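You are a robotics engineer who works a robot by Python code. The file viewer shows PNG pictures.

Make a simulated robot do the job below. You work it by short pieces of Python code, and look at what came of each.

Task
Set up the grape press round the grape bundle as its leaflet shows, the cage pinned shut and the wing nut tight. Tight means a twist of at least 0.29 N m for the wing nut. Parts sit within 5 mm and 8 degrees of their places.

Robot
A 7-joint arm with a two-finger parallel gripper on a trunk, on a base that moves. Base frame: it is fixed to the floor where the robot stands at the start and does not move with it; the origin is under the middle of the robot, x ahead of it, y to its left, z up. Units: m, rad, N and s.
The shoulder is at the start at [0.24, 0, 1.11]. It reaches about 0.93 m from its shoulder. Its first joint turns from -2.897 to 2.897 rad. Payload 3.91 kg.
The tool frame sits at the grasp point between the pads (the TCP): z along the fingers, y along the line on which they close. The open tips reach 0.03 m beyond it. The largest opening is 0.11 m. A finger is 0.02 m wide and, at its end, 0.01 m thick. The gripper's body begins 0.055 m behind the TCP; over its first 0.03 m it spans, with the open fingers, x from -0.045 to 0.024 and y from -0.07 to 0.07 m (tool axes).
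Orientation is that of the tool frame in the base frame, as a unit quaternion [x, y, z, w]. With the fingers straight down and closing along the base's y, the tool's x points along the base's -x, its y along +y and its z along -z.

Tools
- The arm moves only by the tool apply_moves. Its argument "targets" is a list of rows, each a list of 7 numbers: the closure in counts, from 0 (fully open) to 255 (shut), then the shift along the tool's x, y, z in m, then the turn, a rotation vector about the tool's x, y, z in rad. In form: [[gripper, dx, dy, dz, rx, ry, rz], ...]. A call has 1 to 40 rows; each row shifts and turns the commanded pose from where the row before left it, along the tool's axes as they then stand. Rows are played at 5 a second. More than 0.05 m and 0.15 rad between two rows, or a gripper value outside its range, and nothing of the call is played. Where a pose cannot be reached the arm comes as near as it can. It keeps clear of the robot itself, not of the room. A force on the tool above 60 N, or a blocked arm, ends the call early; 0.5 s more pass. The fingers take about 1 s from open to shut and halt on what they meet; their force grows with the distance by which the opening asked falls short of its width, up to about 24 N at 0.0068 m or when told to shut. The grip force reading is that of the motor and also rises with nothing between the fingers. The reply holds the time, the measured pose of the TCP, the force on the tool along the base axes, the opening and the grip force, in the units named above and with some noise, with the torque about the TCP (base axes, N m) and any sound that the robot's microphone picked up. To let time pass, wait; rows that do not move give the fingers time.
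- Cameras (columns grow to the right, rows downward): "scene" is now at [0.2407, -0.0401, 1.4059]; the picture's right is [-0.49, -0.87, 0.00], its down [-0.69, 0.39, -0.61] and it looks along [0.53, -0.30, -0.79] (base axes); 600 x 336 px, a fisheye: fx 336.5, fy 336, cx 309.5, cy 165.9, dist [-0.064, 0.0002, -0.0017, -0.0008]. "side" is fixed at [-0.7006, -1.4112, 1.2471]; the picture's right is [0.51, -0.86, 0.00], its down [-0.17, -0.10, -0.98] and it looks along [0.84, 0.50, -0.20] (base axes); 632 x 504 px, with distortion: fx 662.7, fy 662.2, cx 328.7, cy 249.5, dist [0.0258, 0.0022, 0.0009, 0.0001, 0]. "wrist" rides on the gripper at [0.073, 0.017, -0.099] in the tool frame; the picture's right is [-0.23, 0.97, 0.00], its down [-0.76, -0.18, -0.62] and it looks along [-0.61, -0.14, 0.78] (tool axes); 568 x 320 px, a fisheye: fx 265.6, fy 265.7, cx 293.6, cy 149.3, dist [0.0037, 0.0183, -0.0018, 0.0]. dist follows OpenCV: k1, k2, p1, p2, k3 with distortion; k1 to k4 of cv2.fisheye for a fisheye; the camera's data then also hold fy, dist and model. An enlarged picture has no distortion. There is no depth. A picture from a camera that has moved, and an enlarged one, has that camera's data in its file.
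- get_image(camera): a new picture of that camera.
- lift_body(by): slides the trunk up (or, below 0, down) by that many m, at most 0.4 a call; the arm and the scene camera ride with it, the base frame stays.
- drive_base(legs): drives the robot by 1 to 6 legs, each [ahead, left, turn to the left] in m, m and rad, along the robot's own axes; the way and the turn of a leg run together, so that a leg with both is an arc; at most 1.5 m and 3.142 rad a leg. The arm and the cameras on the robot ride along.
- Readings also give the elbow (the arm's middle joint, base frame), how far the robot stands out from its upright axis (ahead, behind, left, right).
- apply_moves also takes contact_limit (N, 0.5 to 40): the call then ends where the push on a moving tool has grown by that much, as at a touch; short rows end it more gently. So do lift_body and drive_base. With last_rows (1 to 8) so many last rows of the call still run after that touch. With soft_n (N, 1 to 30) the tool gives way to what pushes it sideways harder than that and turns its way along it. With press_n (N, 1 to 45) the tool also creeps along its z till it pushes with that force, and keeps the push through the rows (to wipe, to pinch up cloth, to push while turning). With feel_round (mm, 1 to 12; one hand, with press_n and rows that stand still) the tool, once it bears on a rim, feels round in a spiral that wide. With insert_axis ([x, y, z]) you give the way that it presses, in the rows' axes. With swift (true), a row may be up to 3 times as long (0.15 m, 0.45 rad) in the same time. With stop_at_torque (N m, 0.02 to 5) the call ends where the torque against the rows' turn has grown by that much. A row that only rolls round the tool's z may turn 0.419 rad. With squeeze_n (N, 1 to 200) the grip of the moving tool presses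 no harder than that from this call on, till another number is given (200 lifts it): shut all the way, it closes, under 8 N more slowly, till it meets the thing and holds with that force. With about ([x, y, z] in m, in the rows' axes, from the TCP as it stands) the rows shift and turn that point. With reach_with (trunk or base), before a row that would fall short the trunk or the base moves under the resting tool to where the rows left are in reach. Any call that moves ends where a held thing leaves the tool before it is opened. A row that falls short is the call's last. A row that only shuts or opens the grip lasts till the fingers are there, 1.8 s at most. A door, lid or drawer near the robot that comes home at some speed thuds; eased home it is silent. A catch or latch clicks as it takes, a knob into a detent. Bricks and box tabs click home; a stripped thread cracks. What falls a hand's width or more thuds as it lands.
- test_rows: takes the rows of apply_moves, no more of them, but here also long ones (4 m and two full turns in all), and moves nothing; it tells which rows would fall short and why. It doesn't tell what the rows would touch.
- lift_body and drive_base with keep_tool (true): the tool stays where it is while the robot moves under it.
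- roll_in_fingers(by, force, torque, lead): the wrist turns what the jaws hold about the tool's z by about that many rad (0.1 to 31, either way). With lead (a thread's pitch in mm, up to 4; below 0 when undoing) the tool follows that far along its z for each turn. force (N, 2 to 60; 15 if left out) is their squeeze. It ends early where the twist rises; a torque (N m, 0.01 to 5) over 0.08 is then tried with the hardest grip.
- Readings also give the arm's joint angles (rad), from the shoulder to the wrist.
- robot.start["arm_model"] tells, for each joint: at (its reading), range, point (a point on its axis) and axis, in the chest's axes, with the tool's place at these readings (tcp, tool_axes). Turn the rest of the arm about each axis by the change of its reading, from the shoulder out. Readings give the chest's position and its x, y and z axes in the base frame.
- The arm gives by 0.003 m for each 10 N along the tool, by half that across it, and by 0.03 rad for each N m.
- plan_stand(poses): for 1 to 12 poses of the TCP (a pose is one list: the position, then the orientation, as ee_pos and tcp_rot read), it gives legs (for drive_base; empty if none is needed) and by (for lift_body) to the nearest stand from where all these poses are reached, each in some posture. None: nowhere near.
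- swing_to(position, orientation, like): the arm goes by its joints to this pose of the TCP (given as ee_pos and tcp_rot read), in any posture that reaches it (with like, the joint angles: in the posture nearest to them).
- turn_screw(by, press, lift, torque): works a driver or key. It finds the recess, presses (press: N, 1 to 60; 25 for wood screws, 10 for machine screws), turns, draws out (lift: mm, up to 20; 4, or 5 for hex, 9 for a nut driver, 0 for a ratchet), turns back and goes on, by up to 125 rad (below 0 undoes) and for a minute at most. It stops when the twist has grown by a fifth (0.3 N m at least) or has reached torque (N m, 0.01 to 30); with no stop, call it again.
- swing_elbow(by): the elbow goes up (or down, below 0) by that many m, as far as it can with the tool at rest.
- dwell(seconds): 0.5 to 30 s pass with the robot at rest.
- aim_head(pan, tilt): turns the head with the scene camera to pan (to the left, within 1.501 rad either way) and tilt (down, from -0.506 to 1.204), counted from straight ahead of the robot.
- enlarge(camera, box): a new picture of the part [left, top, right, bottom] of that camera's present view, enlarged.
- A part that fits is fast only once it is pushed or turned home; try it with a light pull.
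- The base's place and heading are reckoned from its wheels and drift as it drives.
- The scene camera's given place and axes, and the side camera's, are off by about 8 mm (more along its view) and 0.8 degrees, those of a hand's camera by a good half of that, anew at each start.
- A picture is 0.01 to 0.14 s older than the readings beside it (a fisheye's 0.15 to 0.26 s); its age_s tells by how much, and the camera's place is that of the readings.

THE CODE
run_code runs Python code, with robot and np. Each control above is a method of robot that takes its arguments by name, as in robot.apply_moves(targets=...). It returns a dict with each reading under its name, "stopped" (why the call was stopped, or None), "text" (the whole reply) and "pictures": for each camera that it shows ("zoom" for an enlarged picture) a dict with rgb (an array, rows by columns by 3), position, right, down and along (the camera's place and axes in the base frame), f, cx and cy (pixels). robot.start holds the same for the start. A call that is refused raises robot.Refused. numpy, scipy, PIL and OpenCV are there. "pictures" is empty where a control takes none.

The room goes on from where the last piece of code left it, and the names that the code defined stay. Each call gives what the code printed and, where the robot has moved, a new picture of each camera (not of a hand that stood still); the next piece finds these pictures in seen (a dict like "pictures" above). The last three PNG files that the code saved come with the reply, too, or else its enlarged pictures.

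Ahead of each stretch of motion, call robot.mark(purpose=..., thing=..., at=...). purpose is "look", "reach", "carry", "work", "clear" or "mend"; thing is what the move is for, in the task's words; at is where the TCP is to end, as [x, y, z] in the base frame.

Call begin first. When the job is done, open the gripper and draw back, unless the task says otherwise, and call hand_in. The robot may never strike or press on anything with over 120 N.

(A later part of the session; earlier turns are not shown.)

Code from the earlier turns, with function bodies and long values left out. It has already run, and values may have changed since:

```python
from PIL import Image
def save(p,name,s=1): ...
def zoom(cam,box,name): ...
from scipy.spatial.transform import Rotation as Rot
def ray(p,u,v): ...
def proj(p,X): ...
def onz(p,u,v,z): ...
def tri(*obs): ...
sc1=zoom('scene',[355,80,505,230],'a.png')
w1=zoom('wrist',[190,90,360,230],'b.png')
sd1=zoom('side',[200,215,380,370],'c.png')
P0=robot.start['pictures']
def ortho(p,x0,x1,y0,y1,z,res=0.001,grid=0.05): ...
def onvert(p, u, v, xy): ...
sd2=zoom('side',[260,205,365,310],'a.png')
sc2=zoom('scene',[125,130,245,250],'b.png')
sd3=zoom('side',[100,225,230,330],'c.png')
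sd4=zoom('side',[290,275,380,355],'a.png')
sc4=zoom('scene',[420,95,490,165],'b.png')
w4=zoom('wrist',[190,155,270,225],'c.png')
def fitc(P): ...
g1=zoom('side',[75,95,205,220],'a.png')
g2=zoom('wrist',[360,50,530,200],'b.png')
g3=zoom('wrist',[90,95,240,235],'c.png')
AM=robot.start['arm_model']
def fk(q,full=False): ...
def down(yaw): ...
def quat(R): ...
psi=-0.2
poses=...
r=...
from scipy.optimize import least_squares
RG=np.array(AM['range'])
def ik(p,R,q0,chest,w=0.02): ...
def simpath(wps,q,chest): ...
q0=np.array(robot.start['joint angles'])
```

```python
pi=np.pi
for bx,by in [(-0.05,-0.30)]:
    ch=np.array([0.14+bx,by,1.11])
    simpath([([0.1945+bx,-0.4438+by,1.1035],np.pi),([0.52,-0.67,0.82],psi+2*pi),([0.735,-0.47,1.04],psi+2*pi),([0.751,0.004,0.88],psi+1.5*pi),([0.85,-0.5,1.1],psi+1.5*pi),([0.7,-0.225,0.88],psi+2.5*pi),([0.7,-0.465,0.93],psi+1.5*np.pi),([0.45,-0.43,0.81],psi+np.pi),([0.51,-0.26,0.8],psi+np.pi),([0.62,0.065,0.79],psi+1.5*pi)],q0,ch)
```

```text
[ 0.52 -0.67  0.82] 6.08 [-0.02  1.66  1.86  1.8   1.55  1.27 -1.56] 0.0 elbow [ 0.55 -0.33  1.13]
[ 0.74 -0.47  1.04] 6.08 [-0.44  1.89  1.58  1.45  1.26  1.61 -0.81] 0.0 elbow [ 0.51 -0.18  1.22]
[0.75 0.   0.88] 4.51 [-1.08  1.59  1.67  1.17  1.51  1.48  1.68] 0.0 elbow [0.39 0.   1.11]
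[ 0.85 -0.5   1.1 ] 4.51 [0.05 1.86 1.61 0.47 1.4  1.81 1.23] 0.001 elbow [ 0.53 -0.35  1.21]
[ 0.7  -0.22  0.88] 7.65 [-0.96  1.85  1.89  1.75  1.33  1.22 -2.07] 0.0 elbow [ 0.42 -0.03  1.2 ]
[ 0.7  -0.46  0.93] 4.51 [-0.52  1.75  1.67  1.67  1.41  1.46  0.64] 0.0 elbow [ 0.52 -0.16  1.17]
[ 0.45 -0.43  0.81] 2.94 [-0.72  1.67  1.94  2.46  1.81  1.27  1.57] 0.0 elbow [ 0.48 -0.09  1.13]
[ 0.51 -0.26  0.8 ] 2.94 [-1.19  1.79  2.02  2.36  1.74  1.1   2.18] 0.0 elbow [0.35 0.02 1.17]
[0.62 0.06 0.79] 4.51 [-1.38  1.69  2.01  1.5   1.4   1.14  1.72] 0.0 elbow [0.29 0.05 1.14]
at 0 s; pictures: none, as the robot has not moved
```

```python
robot.mark(purpose='reach',thing='grape bundle',at=[0.165,-0.774,1.10])
r=robot.drive_base(legs=[[-0.03,-0.33,0.0]]);print(r['text'])
r=robot.aim_head(pan=-0.15,tilt=0.88);print(r['text'])
```

```text
time_s: 3.2
ee_pos: [0.1648, -0.7745, 1.1044]
tcp_rot: [-0.001, 1.0, 0.0, 0.0]
wrist_force: [-0.3, -0.5, 0.9]
wrist_torque: [-0.03, 0.03, 0.0]
gripper_width: 0.1099
grasp_force: 0.0
joint angles: [0.677, 1.89, 1.279, 1.854, 1.176, 1.745, 0.529]
elbow: [0.4536, -0.5677, 1.2329]
trunk travel left (down, up): [-0.625, 0.057]
robot x, y, heading: [-0.0296, -0.33, 0.003]
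stands out: [0.55, 0.34, 0.34, 0.513]
chest position: [0.1097, -0.3316, 1.1103]
chest axes: [[1.0, 0.0004, -0.0001], [-0.0004, 1.0, -0.0006], [0.0001, 0.0006, 1.0]]
head pan, tilt: [-0.515, 0.913]
time_s: 4.4
ee_pos: [0.164, -0.7751, 1.1035]
tcp_rot: [-0.001, 1.0, 0.0, 0.0]
wrist_force: [-0.9, 0.1, -0.2]
wrist_torque: [0.0, -0.01, 0.0]
gripper_width: 0.1099
grasp_force: 0.1
joint angles: [0.677, 1.89, 1.279, 1.855, 1.176, 1.745, 0.529]
elbow: [0.4509, -0.5678, 1.2327]
trunk travel left (down, up): [-0.625, 0.057]
robot x, y, heading: [-0.0296, -0.3303, 0.003]
stands out: [0.55, 0.34, 0.34, 0.514]
chest position: [0.1095, -0.3317, 1.1103]
chest axes: [[1.0, 0.0004, 0.0], [-0.0004, 1.0, 0.0], [0.0, 0.0, 1.0]]
head pan, tilt: [-0.152, 0.881]
at 4 s; pictures: scene, wrist, side
```

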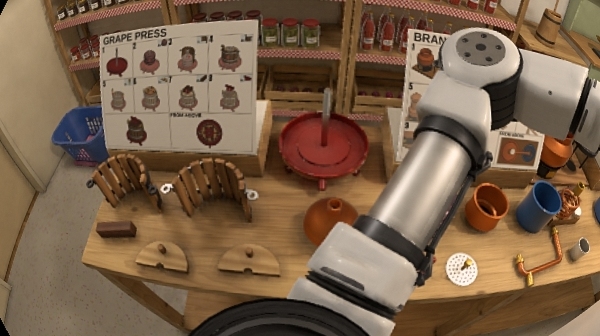

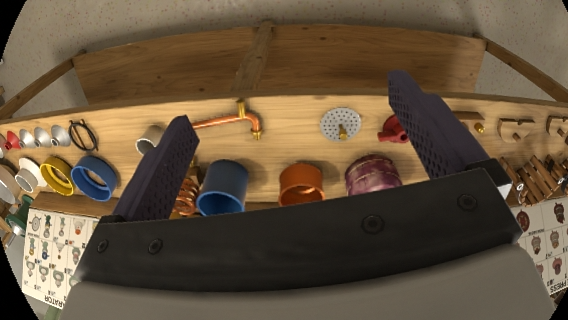

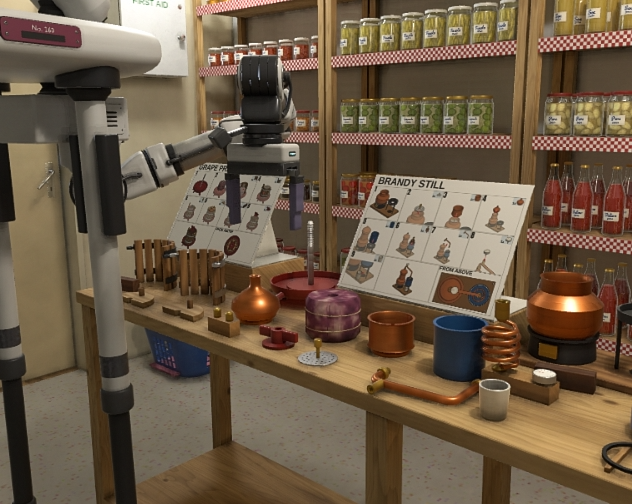

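```python
S1=dict(seen)
print({k:v for k,v in S1['scene'].items() if k!='rgb'})
sA=zoom('scene',[270,85,380,195],'a.png')
sB=zoom('scene',[155,145,285,285],'b.png')
sC=zoom('scene',[78,140,200,275],'c.png')
```

```text
{'position': array([ 0.2212, -0.3441,  1.4085]), 'right': array([-0.1506, -0.9886,  0.    ]), 'down': array([-0.7624,  0.1161, -0.6367]), 'along': array([ 0.6294, -0.0959, -0.7711]), 'f': 336.5, 'cx': 309.5, 'cy': 165.9, 'fy': 336.0, 'dist': array([-0.064 ,  0.0002, -0.0017, -0.0008]), 'model': 'fisheye', 'age_s': 0.183}
at 4 s; pictures: a.png, b.png, c.png
```

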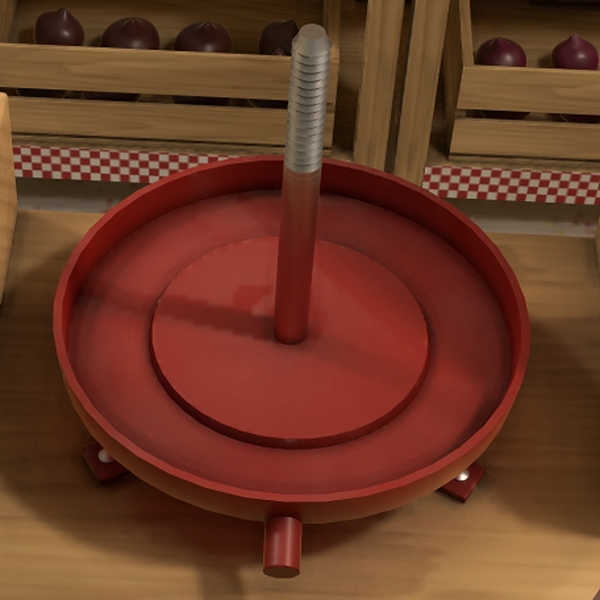

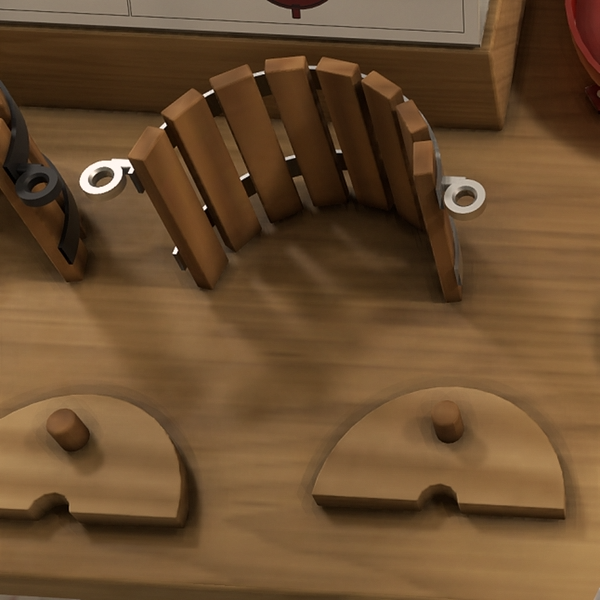

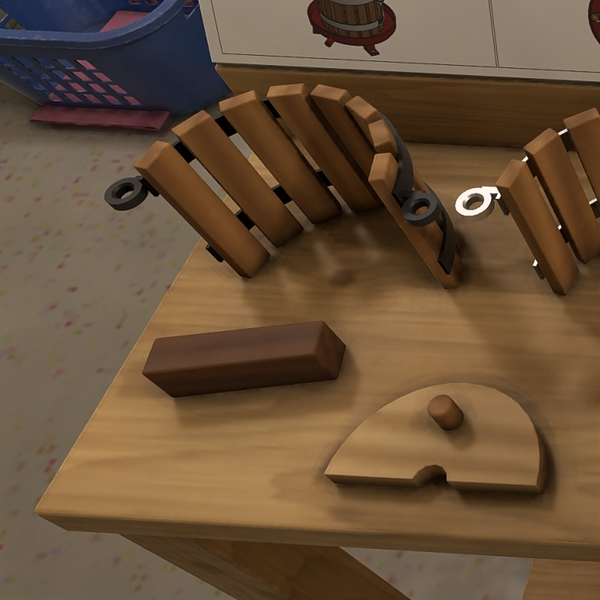

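```python
wA=zoom('wrist',[270,90,420,215],'a.png')
sD=zoom('scene',[430,170,600,300],'b.png')
sE=zoom('scene',[165,75,255,155],'c.png')
```

```text
at 4 s; pictures: a.png, b.png, c.png
```

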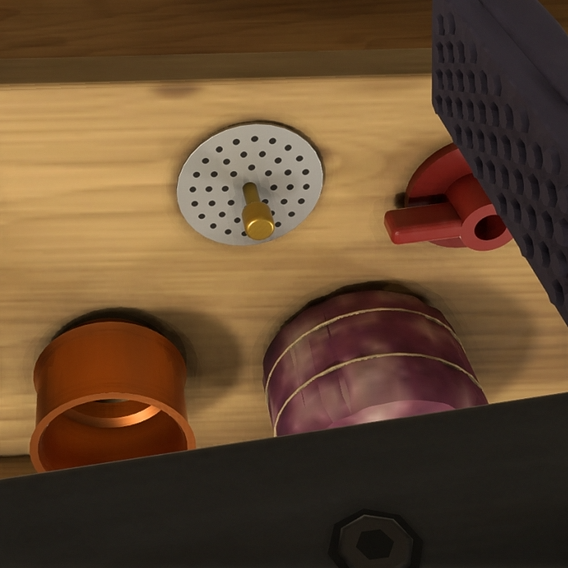

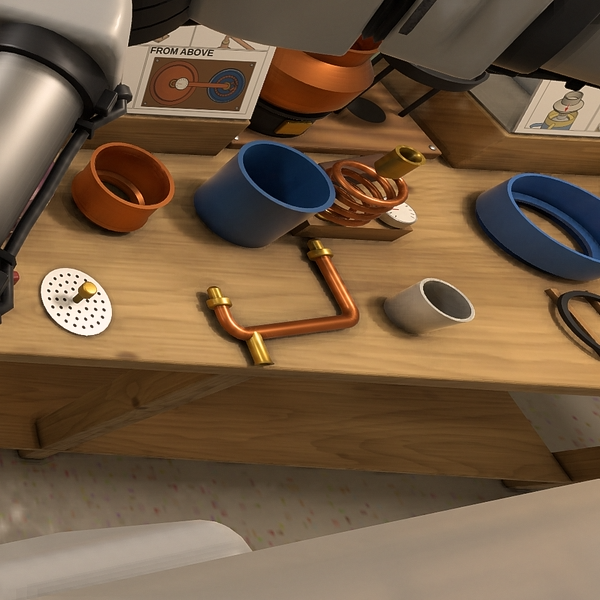

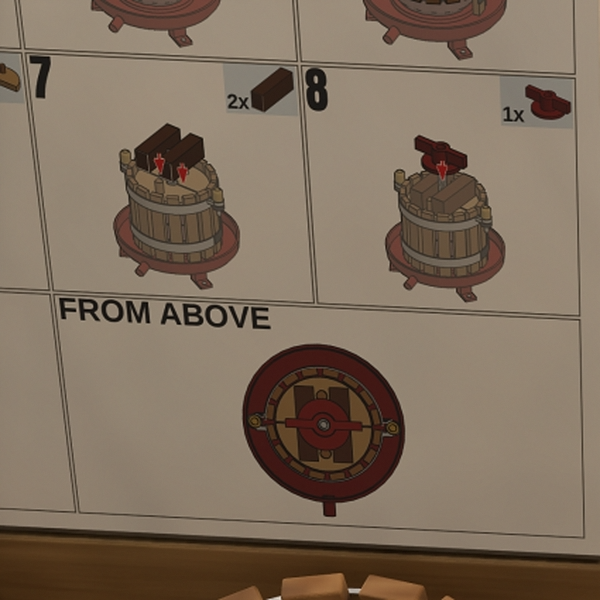

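```python
def tag(p,cam,stand): p['cam']=cam;p['stand']=stand;return p
for p in (sc1,sc2,sc4): tag(p,'scene',0)
for p in (w1,w4,g2,g3): tag(p,'wrist',0)
for p in (sd1,sd2,sd3,sd4,g1): tag(p,'side',-1)
for p in (sA,sB,sC,sD,sE): tag(p,'scene',1)
tag(wA,'wrist',1)
OBS={}
def ob(name,*L):
    OBS.setdefault(name,[]).extend(L)
ob('nut',(sc1,393,372),(sd1,277,369),(w1,175,264),(wA,489,227))
ob('sieveknob',(sd4,207,403),(wA,260,228),(sD,89,290))
ob('pinL',(sc1,198,453),(sd1,79,304),(w1,458,240))
ob('pinR',(sc1,257,437),(sd1,118,316),(w1,384,241))
ob('h1',(sc1,284,464),(sd1,119,352),(w1,354,203))
ob('h2',(sc1,270,486),(sd1,119,397),(w1,354,173))
ob('h3',(sc1,168,517),(sd1,51,373),(w1,480,171))
ob('h4',(sc1,180,492),(sd1,48,331),(w1,486,202))
ob('sptop',(sd2,305,77),(sA,313,30))
ob('spbase',(sd2,308,380),(sA,290,333))
ob('spout',(sA,281,571),(sc1,43,260))
ob('bhole',(sc4,311,239),(sd4,302,127))
ob('dome',(sc1,149,267),(sd2,39,340))
ob('bL',(sc2,104,353),(sd3,147,104),(sC,123,191),(g2,530,480))
ob('bR',(sc2,513,256),(sd3,320,145),(sC,421,205),(sB,37,182))
ob('sL',(sc2,585,225),(sd3,357,140),(sC,474,201),(sB,102,178))
ob('sR',(sd3,560,185),(sB,465,194))
ob('k1',(sd3,202,300),(sB,62,421),(sC,442,407))
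ob('k2',(sd3,434,357),(sB,446,412),(g2,94,375))
ob('p2L',(sd3,303,391),(sB,313,494))
ob('p2R',(sd3,449,438),(sB,564,508),(g2,25,331))
ob('p1L',(sd3,82,333),(sC,325,473),(g2,386,308))
ob('p1R',(sd3,207,374),(sC,541,485),(sB,178,517))
ob('blkNL',(sc2,203,577),(sd3,42,247),(sC,142,372),(g2,509,361))
ob('blkFR',(sc2,403,444),(sd3,192,259),(sC,325,321))
ob('blkFL',(sc2,192,536),(sd3,66,240),(sC,155,339))
ob('blkNR',(sc2,420,482),(sd3,162,267),(sC,316,355),(g2,390,378))
def Rq(q): return Rot.from_quat(q).as_matrix()
T0=(np.array(robot.start['ee_pos']),Rq(robot.start['tcp_rot']))
# known points: (picture,u,v,world point as reported,stand,sigma px)
KN=[]
def tp(T,v): return T[0]+T[1]@np.array(v)
KN+=[(g1,195,459,tp(T0,[0.01,0.055,0.03]),0,3),(g1,225,455,tp(T0,[-0.01,0.055,0.03]),0,3),(g1,360,474,tp(T0,[0.01,-0.055,0.03]),0,3)]
KN+=[(g2,68,189,tp(T0,[0.01,0.055,0.03]),0,4),(g2,67,262,tp(T0,[-0.01,0.055,0.03]),0,4),(g3,410,127,tp(T0,[0.01,-0.055,0.03]),0,4),(g3,451,200,tp(T0,[-0.01,-0.055,0.03]),0,4)]
CAL={'wrist':np.zeros(6),'scene':np.zeros(6),'side':np.zeros(6),0:np.zeros(3),2:np.zeros(3)}
SC={0:np.array([0,0,0.]),2:np.array([0,-0.68,0])}
def standT(st,C):
    if st in (1,-1): return np.eye(3),np.zeros(3)
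    R=Rot.from_rotvec([0,0,C[st][2]]).as_matrix();return R,SC[st]-R@SC[st]+np.r_[C[st][:2],0]
def cor(p,C=None):
    C=C or CAL
    M=np.stack([p['right'],p['down'],p['along']],1);U,_,Vt=np.linalg.svd(M);M=U@Vt;c=C[p['cam']]
    pos=np.array(p['position'])+M@c[:3];M=M@Rot.from_rotvec(c[3:]).as_matrix()
    R,t=standT(p['stand'],C);pos=R@pos+t;M=R@M
    q=dict(p);q.update(position=pos,right=M[:,0],down=M[:,1],along=M[:,2]);return q
PTS={}
def adjust(verbose=True):
    global CAL
    names=[n for n in OBS if len(OBS[n])>1]
    X0=np.concatenate([tri(*[(cor(p),u,v) for p,u,v in OBS[n]])[0] for n in names])
    x0=np.r_[CAL['wrist'],CAL['scene'],CAL['side'],CAL[0],CAL[2],X0]
    def unp(x): return {'wrist':x[:6],'scene':x[6:12],'side':x[12:18],0:x[18:21],2:x[21:24]}
    sig=np.r_[[.003]*3,[.005]*3,[.005,.005,.008],[.009]*3,[.005,.005,.008],[.009]*3,.006,.006,.008,.008,.008,.01]
    def f(x,det=False):
        C=unp(x);res=[x[:24]/sig];cache={};D={}
        def cc(p):
            if id(p) not in cache: cache[id(p)]=cor(p,C)
            return cache[id(p)]
        for i,n in enumerate(names):
            X=x[24+3*i:27+3*i];D[n]=[]
            for p,u,v in OBS[n]:
                q=cc(p);d=np.linalg.norm(X-q['position']);e=proj(q,X)[0]-[u,v]
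                s=np.hypot(1.2,0.0005*q['f']/d);res.append(e/s);D[n].append(round(float(np.linalg.norm(e)*d/q['f']*1000),1))
        D['KN']=[]
        for p,u,v,X,st,s in KN:
            R,t=standT(st,C);e=proj(cc(p),R@X+t)[0]-[u,v];res.append(e/s);D['KN'].append(np.round(e,1).tolist())
        return D if det else np.concatenate(res)
    s=least_squares(f,x0,loss='soft_l1',f_scale=1.5,x_scale=0.003)
    CAL=unp(s.x);D=f(s.x,True);cov=np.linalg.inv(s.jac.T@s.jac);sd=np.sqrt(np.diag(cov))
    for i,n in enumerate(names):
        PTS[n]=s.x[24+3*i:27+3*i]
        if verbose: print(n,PTS[n],np.round(sd[24+3*i:27+3*i]*1000,1),D[n])
    print(D['KN']);print(CAL)
adjust()
```

```text
nut [ 0.431  -0.6075  0.7934] [2.  1.5 2.3] [0.2, 0.5, 0.5, 0.6]
sieveknob [ 0.3977 -0.7292  0.8002] [1.8 1.2 2.2] [0.1, 0.3, 2.2]
pinL [ 0.4399 -0.4287  0.8102] [2.  2.  2.2] [0.5, 0.6, 0.6]
pinR [ 0.4307 -0.4718  0.8101] [2.  1.8 2.2] [0.6, 0.6, 0.6]
h1 [ 0.4121 -0.4863  0.7915] [2.  1.8 2.2] [0.6, 0.7, 0.1]
h2 [ 0.4115 -0.4863  0.76  ] [2.  1.8 2.4] [1.0, 0.6, 0.4]
h3 [ 0.4281 -0.4089  0.7596] [2.1 2.1 2.4] [0.6, 0.9, 0.9]
h4 [ 0.4286 -0.409   0.7917] [2.  2.  2.3] [0.7, 0.9, 0.6]
sptop [ 0.7689 -0.4786  0.9732] [3.  2.2 2.4] [0.0, 0.0]
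spbase [ 0.7669 -0.4784  0.8006] [3.1 2.2 2.9] [0.5, 0.4]
spout [ 0.643  -0.4526  0.7868] [3.5 2.1 4.4] [0.0, 0.0]
bhole [ 0.5475 -0.6774  0.8498] [2.4 1.6 2.3] [0.0, 0.0]
dome [ 0.5493 -0.4574  0.8687] [2.4 2.1 2.1] [0.6, 0.4]
bL [0.6705 0.1005 0.8668] [3.4 4.7 2.9] [0.2, 0.5, 1.4, 2.3]
bR [ 0.6334 -0.0829  0.8664] [2.9 3.6 2.5] [1.0, 0.1, 0.9, 0.6]
sL [ 0.6265 -0.119   0.8745] [2.8 3.4 2.4] [0.6, 0.4, 0.4, 0.8]
sR [ 0.5898 -0.3025  0.8747] [2.4 2.5 2.2] [0.3, 0.2]
k1 [ 0.5315 -0.0862  0.7965] [2.6 3.5 2.7] [0.3, 0.8, 1.2]
k2 [ 0.5095 -0.2802  0.7954] [2.2 2.5 2.4] [0.2, 0.1, 0.2]
p2L [ 0.4847 -0.2086  0.7729] [2.3 2.8 2.5] [0.1, 0.1]
p2R [ 0.4586 -0.336   0.7733] [2.  2.2 2.3] [0.7, 0.3, 2.3]
p1L [ 0.5083 -0.0131  0.7734] [2.8 3.9 2.9] [0.2, 0.2, 0.9]
p1R [ 0.4816 -0.1422  0.7739] [2.4 3.2 2.6] [1.2, 2.2, 0.7]
blkNL [0.5823 0.1025 0.7942] [3.1 4.6 3. ] [0.1, 0.3, 0.3, 0.3]
blkFR [ 0.6046 -0.0007  0.7933] [3.  4.1 3. ] [0.7, 0.9, 0.9]
blkFL [0.605  0.1026 0.7939] [3.2 4.6 3.1] [0.5, 3.2, 0.7]
blkNR [ 0.5797 -0.0014  0.7946] [2.9 4.  2.8] [0.2, 1.4, 1.0, 1.8]
[[-1.1, 0.0], [1.1, -1.1], [-0.1, -0.1], [-3.1, -2.2], [-2.1, 0.5], [0.8, -1.5], [5.4, 4.6]]
{'wrist': array([ 0.0033,  0.0001,  0.0071, -0.0024,  0.0044,  0.0026]), 'scene': array([ 0.003 ,  0.0015, -0.0014, -0.0079,  0.0146, -0.0116]), 'side': array([ 0.004 , -0.002 ,  0.001 ,  0.0027, -0.0057,  0.0085]), 0: array([-0.0012, -0.0016,  0.0039]), 2: array([ 0., -0.,  0.])}
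at 4 s; pictures: none, as the robot has not moved
```

```python
for i in range(3):
    r=robot.get_image(camera='wrist');print([k for k in r if k not in('text',)],r['pictures']['wrist']['position'],r['pictures']['wrist']['right'],r.get('ee_pos'))
from scipy.interpolate import PchipInterpolator,CubicSpline
class ST: pass
st=ST();st.p=np.array([0.1644,-0.7748,1.1039]);st.R=Rq([-0.001,1,0,0]);st.g=0;st.yaw=np.pi+0.002
def rows_from(poses,gs):
    p,R=st.p.copy(),st.R.copy();rows=[]
    for (P,Q),g in zip(poses,gs):
        rows.append([float(g)]+(R.T@(P-p)).tolist()+Rot.from_matrix(R.T@Q).as_rotvec().tolist());p,R=P,Q
    return rows
def plan(wps,vmax=0.042,wmax=0.14,rad=0.05,nmin=2):
    # wps: list of (pos, yaw, grip or None); corners are rounded; tool stays down
    W=[np.r_[st.p,st.yaw,st.g]]
    for w in wps: W.append(np.r_[w[0],W[-1][3] if w[1] is None else w[1],W[-1][4] if len(w)<3 or w[2] is None else w[2]])
    W=np.array(W);D=[W[0]]
    for i in range(1,len(W)-1):
        a,b,c=W[i-1],W[i],W[i+1];la=np.linalg.norm((b-a)[:3])+1e-9;lc=np.linalg.norm((c-b)[:3])+1e-9
        ri=rad[i-1] if hasattr(rad,'__len__') else rad
        A=b+(a-b)*min(0.5,ri/la);Cc=b+(c-b)*min(0.5,ri/lc)
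        for t in np.linspace(0,1,15): D.append((1-t)**2*A+2*t*(1-t)*b+t*t*Cc)
    D.append(W[-1]);D=np.array(D)
    ds=np.maximum(np.linalg.norm(np.diff(D[:,:3],axis=0),axis=1)/vmax,np.abs(np.diff(D[:,3]))/wmax)+1e-9
    s=np.r_[0,np.cumsum(ds)];L=s[-1]
    n=nmin
    while True:
        k=np.arange(n);v=np.minimum(1,np.minimum((k+1)/2.6,(n-k)/3.5))
        if v.sum()>=L: break
        n+=1
    u=np.cumsum(v)/v.sum()*L
    Q=np.stack([np.interp(u,s,D[:,j]) for j in range(5)],1)
    return Q
def show(r):
    print('t',r['time_s'],'pos',np.array(r['ee_pos']),'err',np.round((np.array(r['ee_pos'])-st.p)*1000,1),'rot err',np.round(Rot.from_matrix(Rq(r['tcp_rot'])@st.R.T).as_rotvec(),4),'F',r['wrist_force'],'T',r['wrist_torque'],'w',r['gripper_width'],'gf',r['grasp_force'],'q',r['joint angles'],'STOP' if r['stopped'] else '',r['stopped'] or '')
    known=('time_s','ee_pos','tcp_rot','wrist_','gripper_w','grasp_f','joint a','elbow','trunk t','robot x','stands','chest','head pan')
    for l in r['text'].split('\n'):
        if not l.startswith(known): print('  >',l)
def go(wps,test=False,hold=0,vmax=0.042,wmax=0.14,rad=0.05,nmin=2,**kw):
    Q=plan(wps,vmax,wmax,rad,nmin)
    if hold: Q=np.vstack([Q]+[Q[-1:]]*hold)
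    poses=[(q[:3],down(q[3])) for q in Q];rows=rows_from(poses,np.round(Q[:,4]))
    if test:
        print(len(rows),robot.test_rows(targets=rows[:40])['text']);return
    for i in range(0,len(rows),40):
        r=robot.apply_moves(targets=rows[i:i+40],**kw)
        if r['stopped']: break
    st.p,st.R,st.yaw,st.g=poses[-1][0].copy(),poses[-1][1],Q[-1,3],int(round(Q[-1,4]))
    show(r)
    if r['stopped']:
        st.p=np.array(r['ee_pos']);st.R=Rq(r['tcp_rot']);y=np.arctan2(st.R[1,0],st.R[0,0]);st.yaw=y+2*pi*round((st.yaw-y)/2/pi)
    st.last=r
    return r
psi=-0.205
n_=np.array([np.cos(psi),np.sin(psi),0]);l_=np.array([-np.sin(psi),np.cos(psi),0]);Z=np.array([0,0,1.])
Bc=np.array([0.5475,-0.6774,0])
go([(Bc-0.06*n_+Z*1.02,psi+2*pi-0.3),(Bc-0.055*n_+Z*0.93,psi+2*pi)],test=True)
print(proj(cor(g1),[tp(T0,v) for v in ([0.073,0.017,-0.099],[0,0,0],[0.041,0,-0.105],[0.024,0.06,-0.1],[0.024,-0.06,-0.1],[0.024,-0.06,-0.06])]))
```

```text
['stopped', 'taken', 'pictures'] [ 0.0907 -0.7589  1.202 ] [ 0.2265  0.974  -0.0022] None
['stopped', 'taken', 'pictures'] [ 0.0907 -0.7589  1.202 ] [ 0.2265  0.974  -0.0022] None
['stopped', 'taken', 'pictures'] [ 0.0907 -0.7589  1.202 ] [ 0.2265  0.974  -0.0022] None
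24 every row is in reach
[[118.2273 195.048 ]
 [284.6963 400.7697]
 [200.0757 179.2281]
 [140.4854 187.3842]
 [324.0994 190.5633]
 [329.9082 280.5014]]
at 4 s; pictures: scene, wrist, side
```

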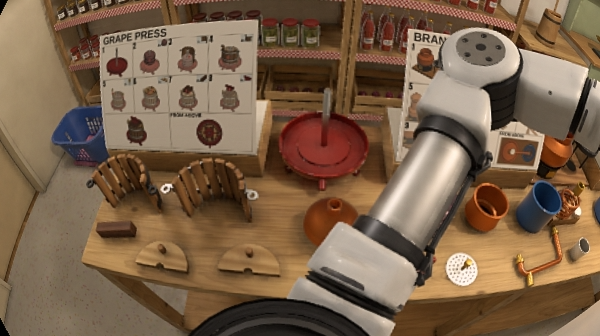

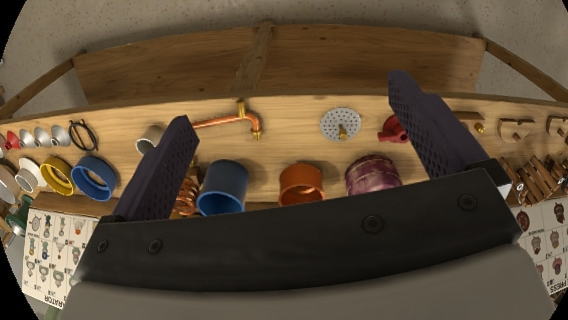

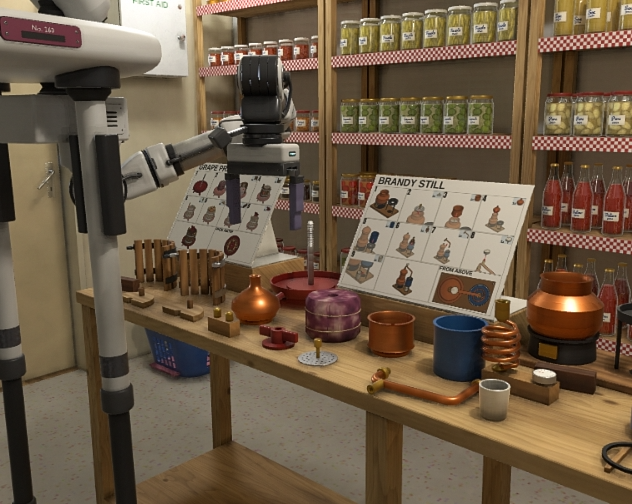

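```python
robot.mark(purpose='reach',thing='grape bundle',at=(Bc-0.041*n_+Z*0.825).tolist())
r=go([(Bc-0.075*n_+Z*1.02,psi+2*pi-0.3),(Bc-0.055*n_+Z*0.93,psi+2*pi)],rad=0.08)
```

```text
t 9.7 pos [ 0.4937 -0.6666  0.9296] err [ 0.  -0.4 -0.4] rot err [ 0.0036 -0.0044  0.0027] F [-1.0, 0.4, -0.3] T [-0.01, -0.01, -0.03] w 0.1099 gf 0.0 q [-0.138, 1.789, 1.646, 2.025, 1.407, 1.412, -1.663]  
  > joints allow a turn about the tool's z of: [4.538, -1.396]
at 10 s; pictures: scene, wrist, side
```

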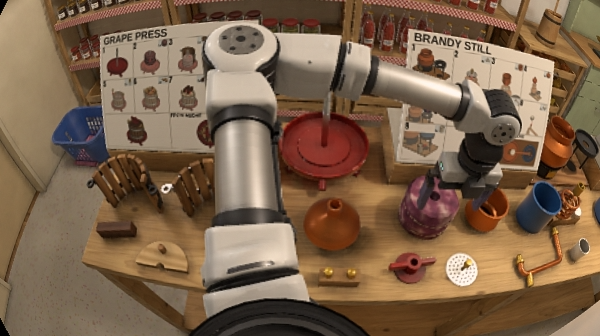

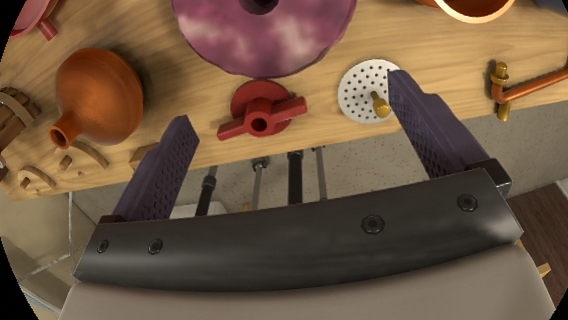

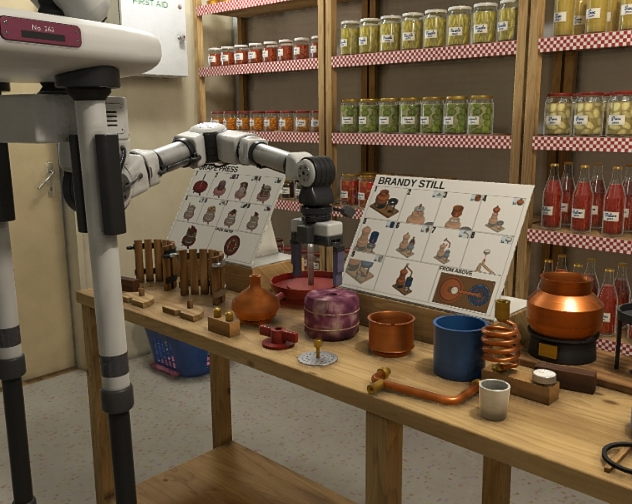

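```python
T1=(np.array(r['ee_pos']),Rq(r['tcp_rot']))
wB=tag(zoom('wrist',[160,0,400,160],'a.png'),'wrist',1)
sF=tag(zoom('scene',[385,160,515,290],'b.png'),'scene',1)
sd5=tag(zoom('side',[270,215,380,345],'c.png'),'side',-1)
```

```text
at 10 s; pictures: a.png, b.png, c.png
```

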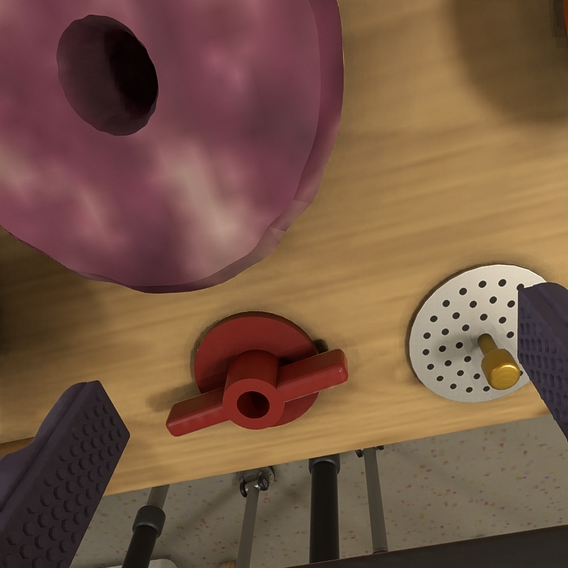

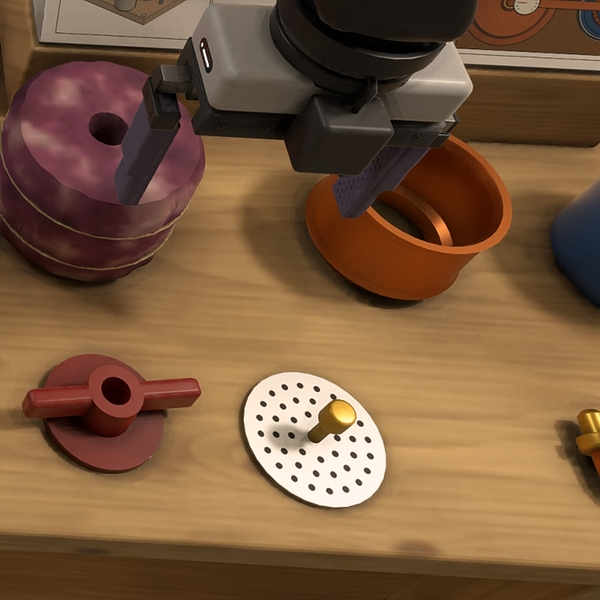

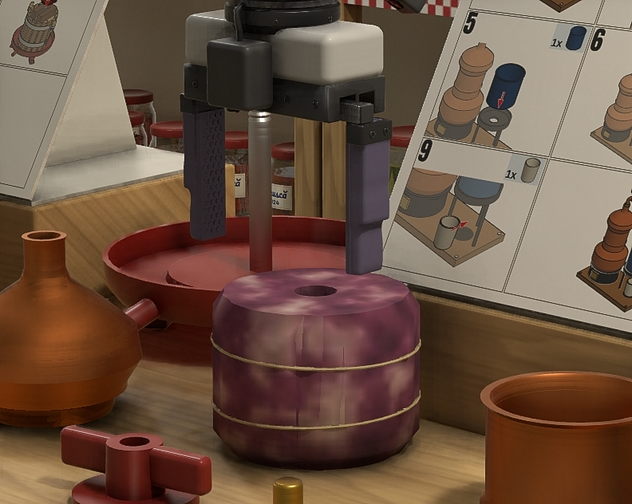

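```python
wC=tag(zoom('wrist',[20,0,190,190],'a.png'),'wrist',1)
wD=tag(zoom('wrist',[325,20,525,150],'b.png'),'wrist',1)
sG=tag(zoom('scene',[295,185,405,295],'c.png'),'scene',1)
```

```text
at 10 s; pictures: a.png, b.png, c.png
```

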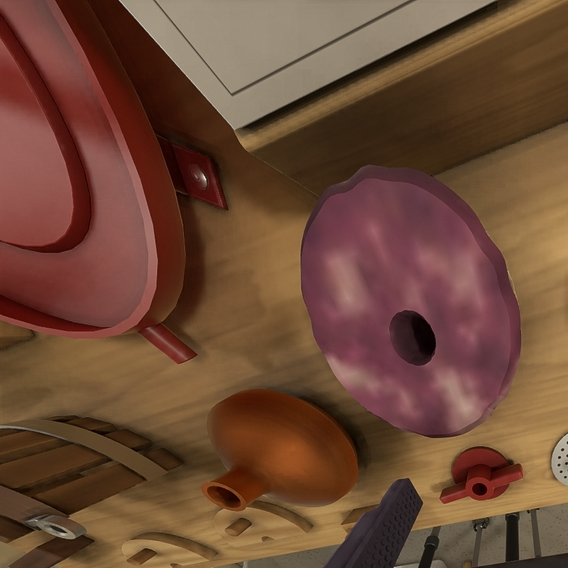

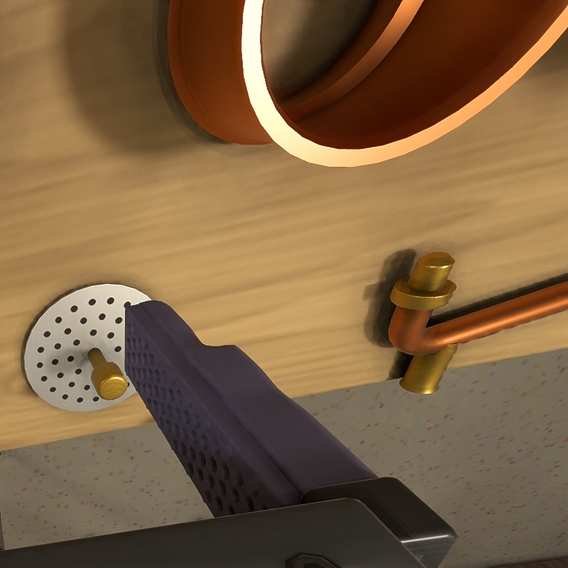

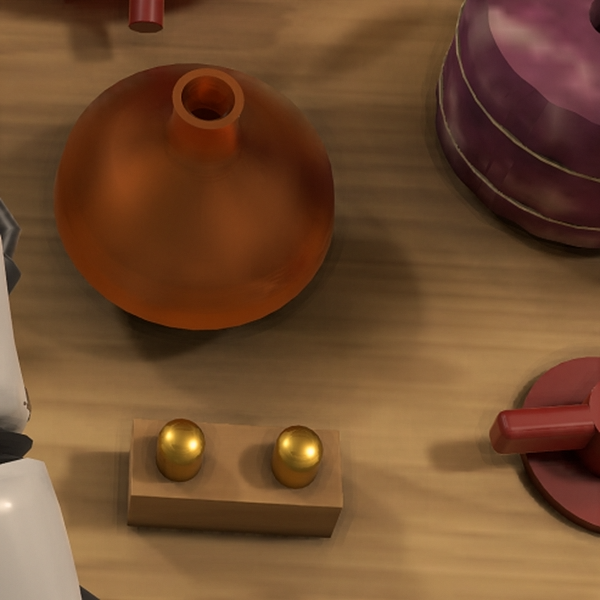

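```python
ob('nut',(wB,253,404),(sF,115,390),(sd5,134,440),(wC,480,489))
ob('sieveknob',(wB,504,376),(sF,341,411),(sd5,288,481),(wD,113,387))
ob('bhole',(wB,108,80),(sF,108,128),(sd5,317,290),(wC,413,339))
ob('dome',(wC,224,496),(sG,208,98),(sd5,44,235))
ob('spout',(wC,187,360),(sG,146,24))
ob('sR',(wC,56,526))
ob('pinL',(sG,181,436));ob('pinR',(sG,299,443))
ob('h1',(sG,343,508));ob('h2',(sG,331,537));ob('h3',(sG,128,526));ob('h4',(sG,131,495))
ob('boltR',(wC,199,177),(sA,463,476))
KN+=[(sd5,204,240,tp(T1,[-0.01,-0.055,0.03]),1,3),(sd5,226,236,tp(T1,[0.01,-0.055,0.03]),1,3),(sd5,346,273,tp(T1,[-0.01,0.055,0.03]),1,3)]
KN+=[(sF,346,218,tp(T1,[-0.01,0.055,0.03]),1,3),(sF,332,188,tp(T1,[0.01,0.055,0.03]),1,3),(sF,137,206,tp(T1,[-0.01,-0.055,0.03]),1,3)]
adjust()
```

```text
nut [ 0.4329 -0.6063  0.7951] [0.6 0.6 1. ] [0.4, 0.6, 0.4, 1.6, 0.2, 0.8, 0.5, 0.8]
sieveknob [ 0.4    -0.7288  0.8024] [0.5 0.4 0.9] [0.3, 0.6, 3.2, 0.1, 0.7, 0.1, 0.5]
pinL [ 0.4416 -0.4271  0.8109] [1.  1.  1.3] [0.7, 0.8, 0.8, 0.5]
pinR [ 0.4326 -0.4704  0.811 ] [0.9 0.9 1.3] [0.8, 0.8, 0.9, 0.6]
h1 [ 0.4133 -0.4852  0.7924] [0.9 0.9 1.3] [0.8, 0.6, 0.1, 0.4]
h2 [ 0.4129 -0.4852  0.7608] [0.9 0.9 1.3] [1.1, 0.5, 0.4, 0.2]
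h3 [ 0.4289 -0.4072  0.7601] [1.1 1.  1.4] [0.1, 1.3, 0.8, 0.6]
h4 [ 0.4296 -0.4071  0.7922] [1.  1.  1.4] [0.9, 0.8, 0.7, 0.5]
sptop [ 0.7698 -0.4744  0.9768] [1.7 1.4 1.4] [0.1, 0.0]
spbase [ 0.7688 -0.4749  0.8036] [1.7 1.4 1.6] [0.6, 0.5]
spout [ 0.6429 -0.4493  0.7914] [1.2 1.2 1.5] [0.2, 1.8, 1.8, 1.1]
bhole [ 0.5706 -0.6459  0.8502] [0.6 0.8 1.6] [41.3, 16.0, 0.3, 12.1, 6.9, 0.6]
dome [ 0.551  -0.4544  0.8706] [0.9 1.  1. ] [0.9, 0.6, 0.1, 0.1, 0.2]
bL [0.6708 0.1072 0.8658] [2.4 2.9 1.8] [0.2, 0.2, 1.1, 1.5]
bR [ 0.6342 -0.0777  0.8662] [1.9 2.2 1.6] [0.8, 0.3, 1.0, 0.6]
sL [ 0.6272 -0.114   0.8745] [1.8 2.1 1.5] [0.7, 0.3, 0.3, 0.7]
sR [ 0.5911 -0.2987  0.8749] [1.4 1.5 1.2] [0.8, 0.3, 1.9]
k1 [ 0.5321 -0.0818  0.7955] [1.9 2.2 1.8] [0.4, 0.8, 1.3]
k2 [ 0.5105 -0.2771  0.7955] [1.4 1.5 1.4] [0.1, 0.1, 0.5]
p2L [ 0.4856 -0.2053  0.7723] [1.6 1.7 1.6] [0.1, 0.1]
p2R [ 0.4596 -0.3335  0.7734] [1.3 1.3 1.4] [0.5, 0.4, 2.8]
p1L [ 0.5088 -0.0084  0.7716] [2.1 2.5 1.9] [0.4, 0.3, 0.8]
p1R [ 0.4821 -0.1385  0.7729] [1.7 2.  1.7] [0.9, 2.1, 0.7]
blkNL [0.5825 0.1084 0.7924] [2.3 2.8 1.9] [0.2, 0.6, 0.3, 0.7]
blkFR [0.6053 0.0045 0.7922] [2.1 2.4 1.9] [0.8, 1.0, 0.9]
blkFL [0.6053 0.1086 0.7921] [2.4 2.8 2. ] [0.4, 3.0, 0.9]
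blkNR [0.5802 0.0038 0.7934] [2.1 2.4 1.8] [0.3, 1.5, 0.9, 1.9]
boltR [ 0.7049 -0.5477  0.7642] [1.3 1.1 1.8] [1.0, 0.9]
[[-0.5, -0.5], [1.6, -1.3], [-0.5, 0.7], [-5.9, -1.1], [-5.1, 0.9], [0.8, -3.8], [5.0, 1.7], [-3.2, -1.9], [-0.6, -4.0], [-4.1, -2.0], [-8.5, 0.0], [-4.7, -0.9], [-0.4, -0.1]]
{'wrist': array([ 0.0038, -0.0006,  0.006 , -0.0098,  0.0043, -0.0019]), 'scene': array([-0.0003,  0.003 , -0.0051, -0.0029,  0.0143, -0.0162]), 'side': array([ 0.0081, -0.0021, -0.0002,  0.0051, -0.0094, -0.0002]), 0: array([-0.0035, -0.0007,  0.0053]), 2: array([-0., -0., -0.])}
at 10 s; pictures: none, as the robot has not moved
```

```python
for p,u,v in OBS['bhole']:
    print(p['cam'],p['stand'],onz(cor(p),u,v,0.852))
print(tri(*[(cor(p),u,v) for p,u,v in OBS['bhole'][:2]]))
print(tri(*[(cor(p),u,v) for p,u,v in OBS['bhole'][2:]]))
a=P0['side']['rgb'][270:360,280:390];b=S1['side']['rgb'][270:360,280:390];c=seen['side']['rgb'][270:360,280:390]
Image.fromarray(np.hstack([a,b,c]).astype(np.uint8)).resize((1320,360),Image.LANCZOS).save('a.png')
```

```text
scene 0 [ 0.5511 -0.6766  0.852 ]
side -1 [ 0.552 -0.674  0.852]
wrist 1 [ 0.5704 -0.6463  0.852 ]
scene 1 [ 0.5788 -0.6388  0.852 ]
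side -1 [ 0.5841 -0.6344  0.852 ]
wrist 1 [ 0.5708 -0.6467  0.852 ]
(array([ 0.5503, -0.6753,  0.8528]), [0.0003, 0.0003])
(array([ 0.5728, -0.6431,  0.8534]), [0.0042, 0.0071, 0.0028, 0.0044])
at 10 s; pictures: a.png
```

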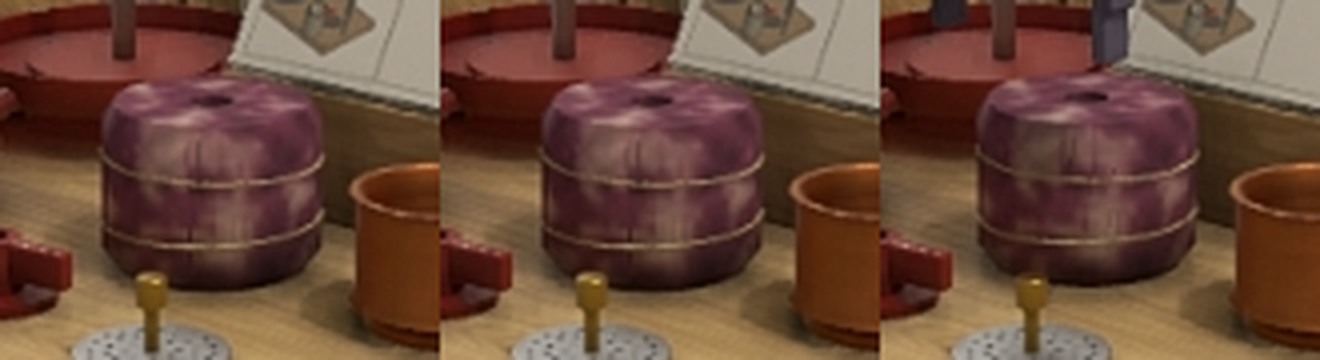

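```python
wE=tag(zoom('wrist',[190,0,330,60],'a.png'),'wrist',1)
sH=tag(zoom('scene',[385,160,475,250],'b.png'),'scene',1)
sd6=tag(zoom('side',[290,275,380,355],'c.png'),'side',-1)
print(wB['age_s'],sF['age_s'],sd5['age_s'],wC['age_s'],wE['age_s'],sH['age_s'],sd6['age_s'])
print(wB['position'],wC['position'],wE['position'])
```

```text
0.242 0.181 0.102 0.242 0.242 0.181 0.102
[ 0.5606 -0.6999  1.0271] [ 0.5606 -0.6999  1.0271] [ 0.5606 -0.6999  1.0271]
at 10 s; pictures: a.png, b.png, c.png
```

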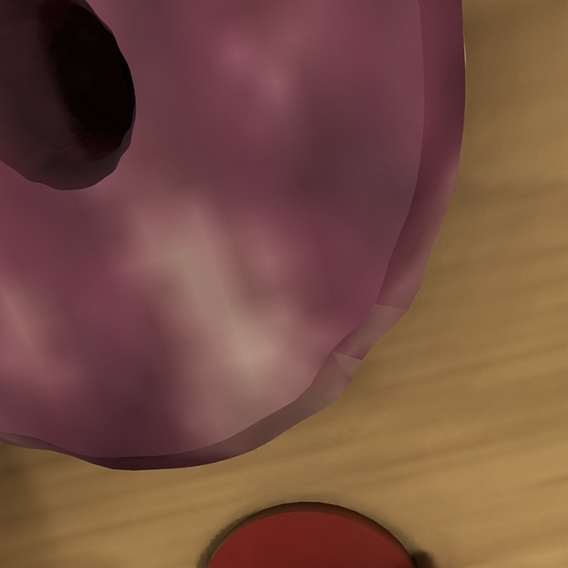

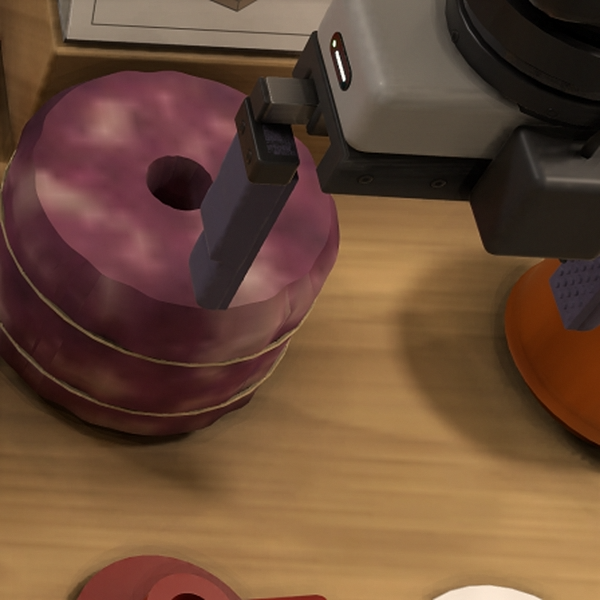

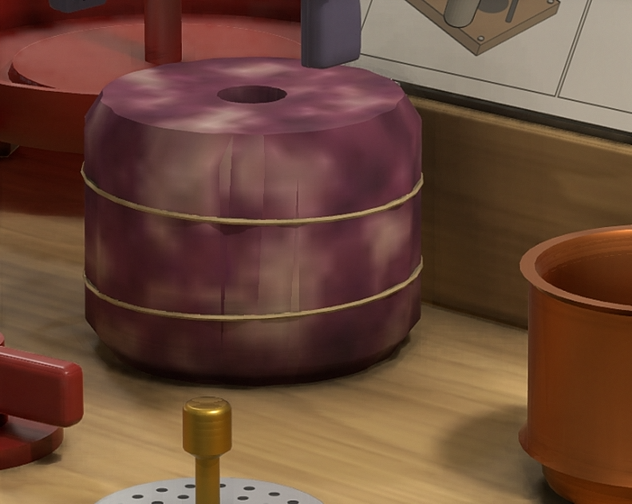

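```python
r=robot.dwell(seconds=1.0);show(r)
T1=(np.array(r['ee_pos']),Rq(r['tcp_rot']))
wE=tag(zoom('wrist',[20,0,190,190],'a.png'),'wrist',1)
sH=tag(zoom('scene',[375,145,475,245],'b.png'),'scene',1)
sd6=tag(zoom('side',[280,265,380,355],'c.png'),'side',-1)
```

```text
t 11.0 pos [ 0.4938 -0.6663  0.9296] err [ 0.1 -0.1 -0.4] rot err [ 0.002  -0.0002  0.0007] F [0.0, -0.6, 0.0] T [0.0, -0.02, 0.01] w 0.1099 gf 0.1 q [-0.14, 1.787, 1.646, 2.025, 1.405, 1.414, -1.658]  
  > mean force: [-0.02, -0.06, -0.1]
at 11 s; pictures: scene, wrist, side, a.png, b.png, c.png
```

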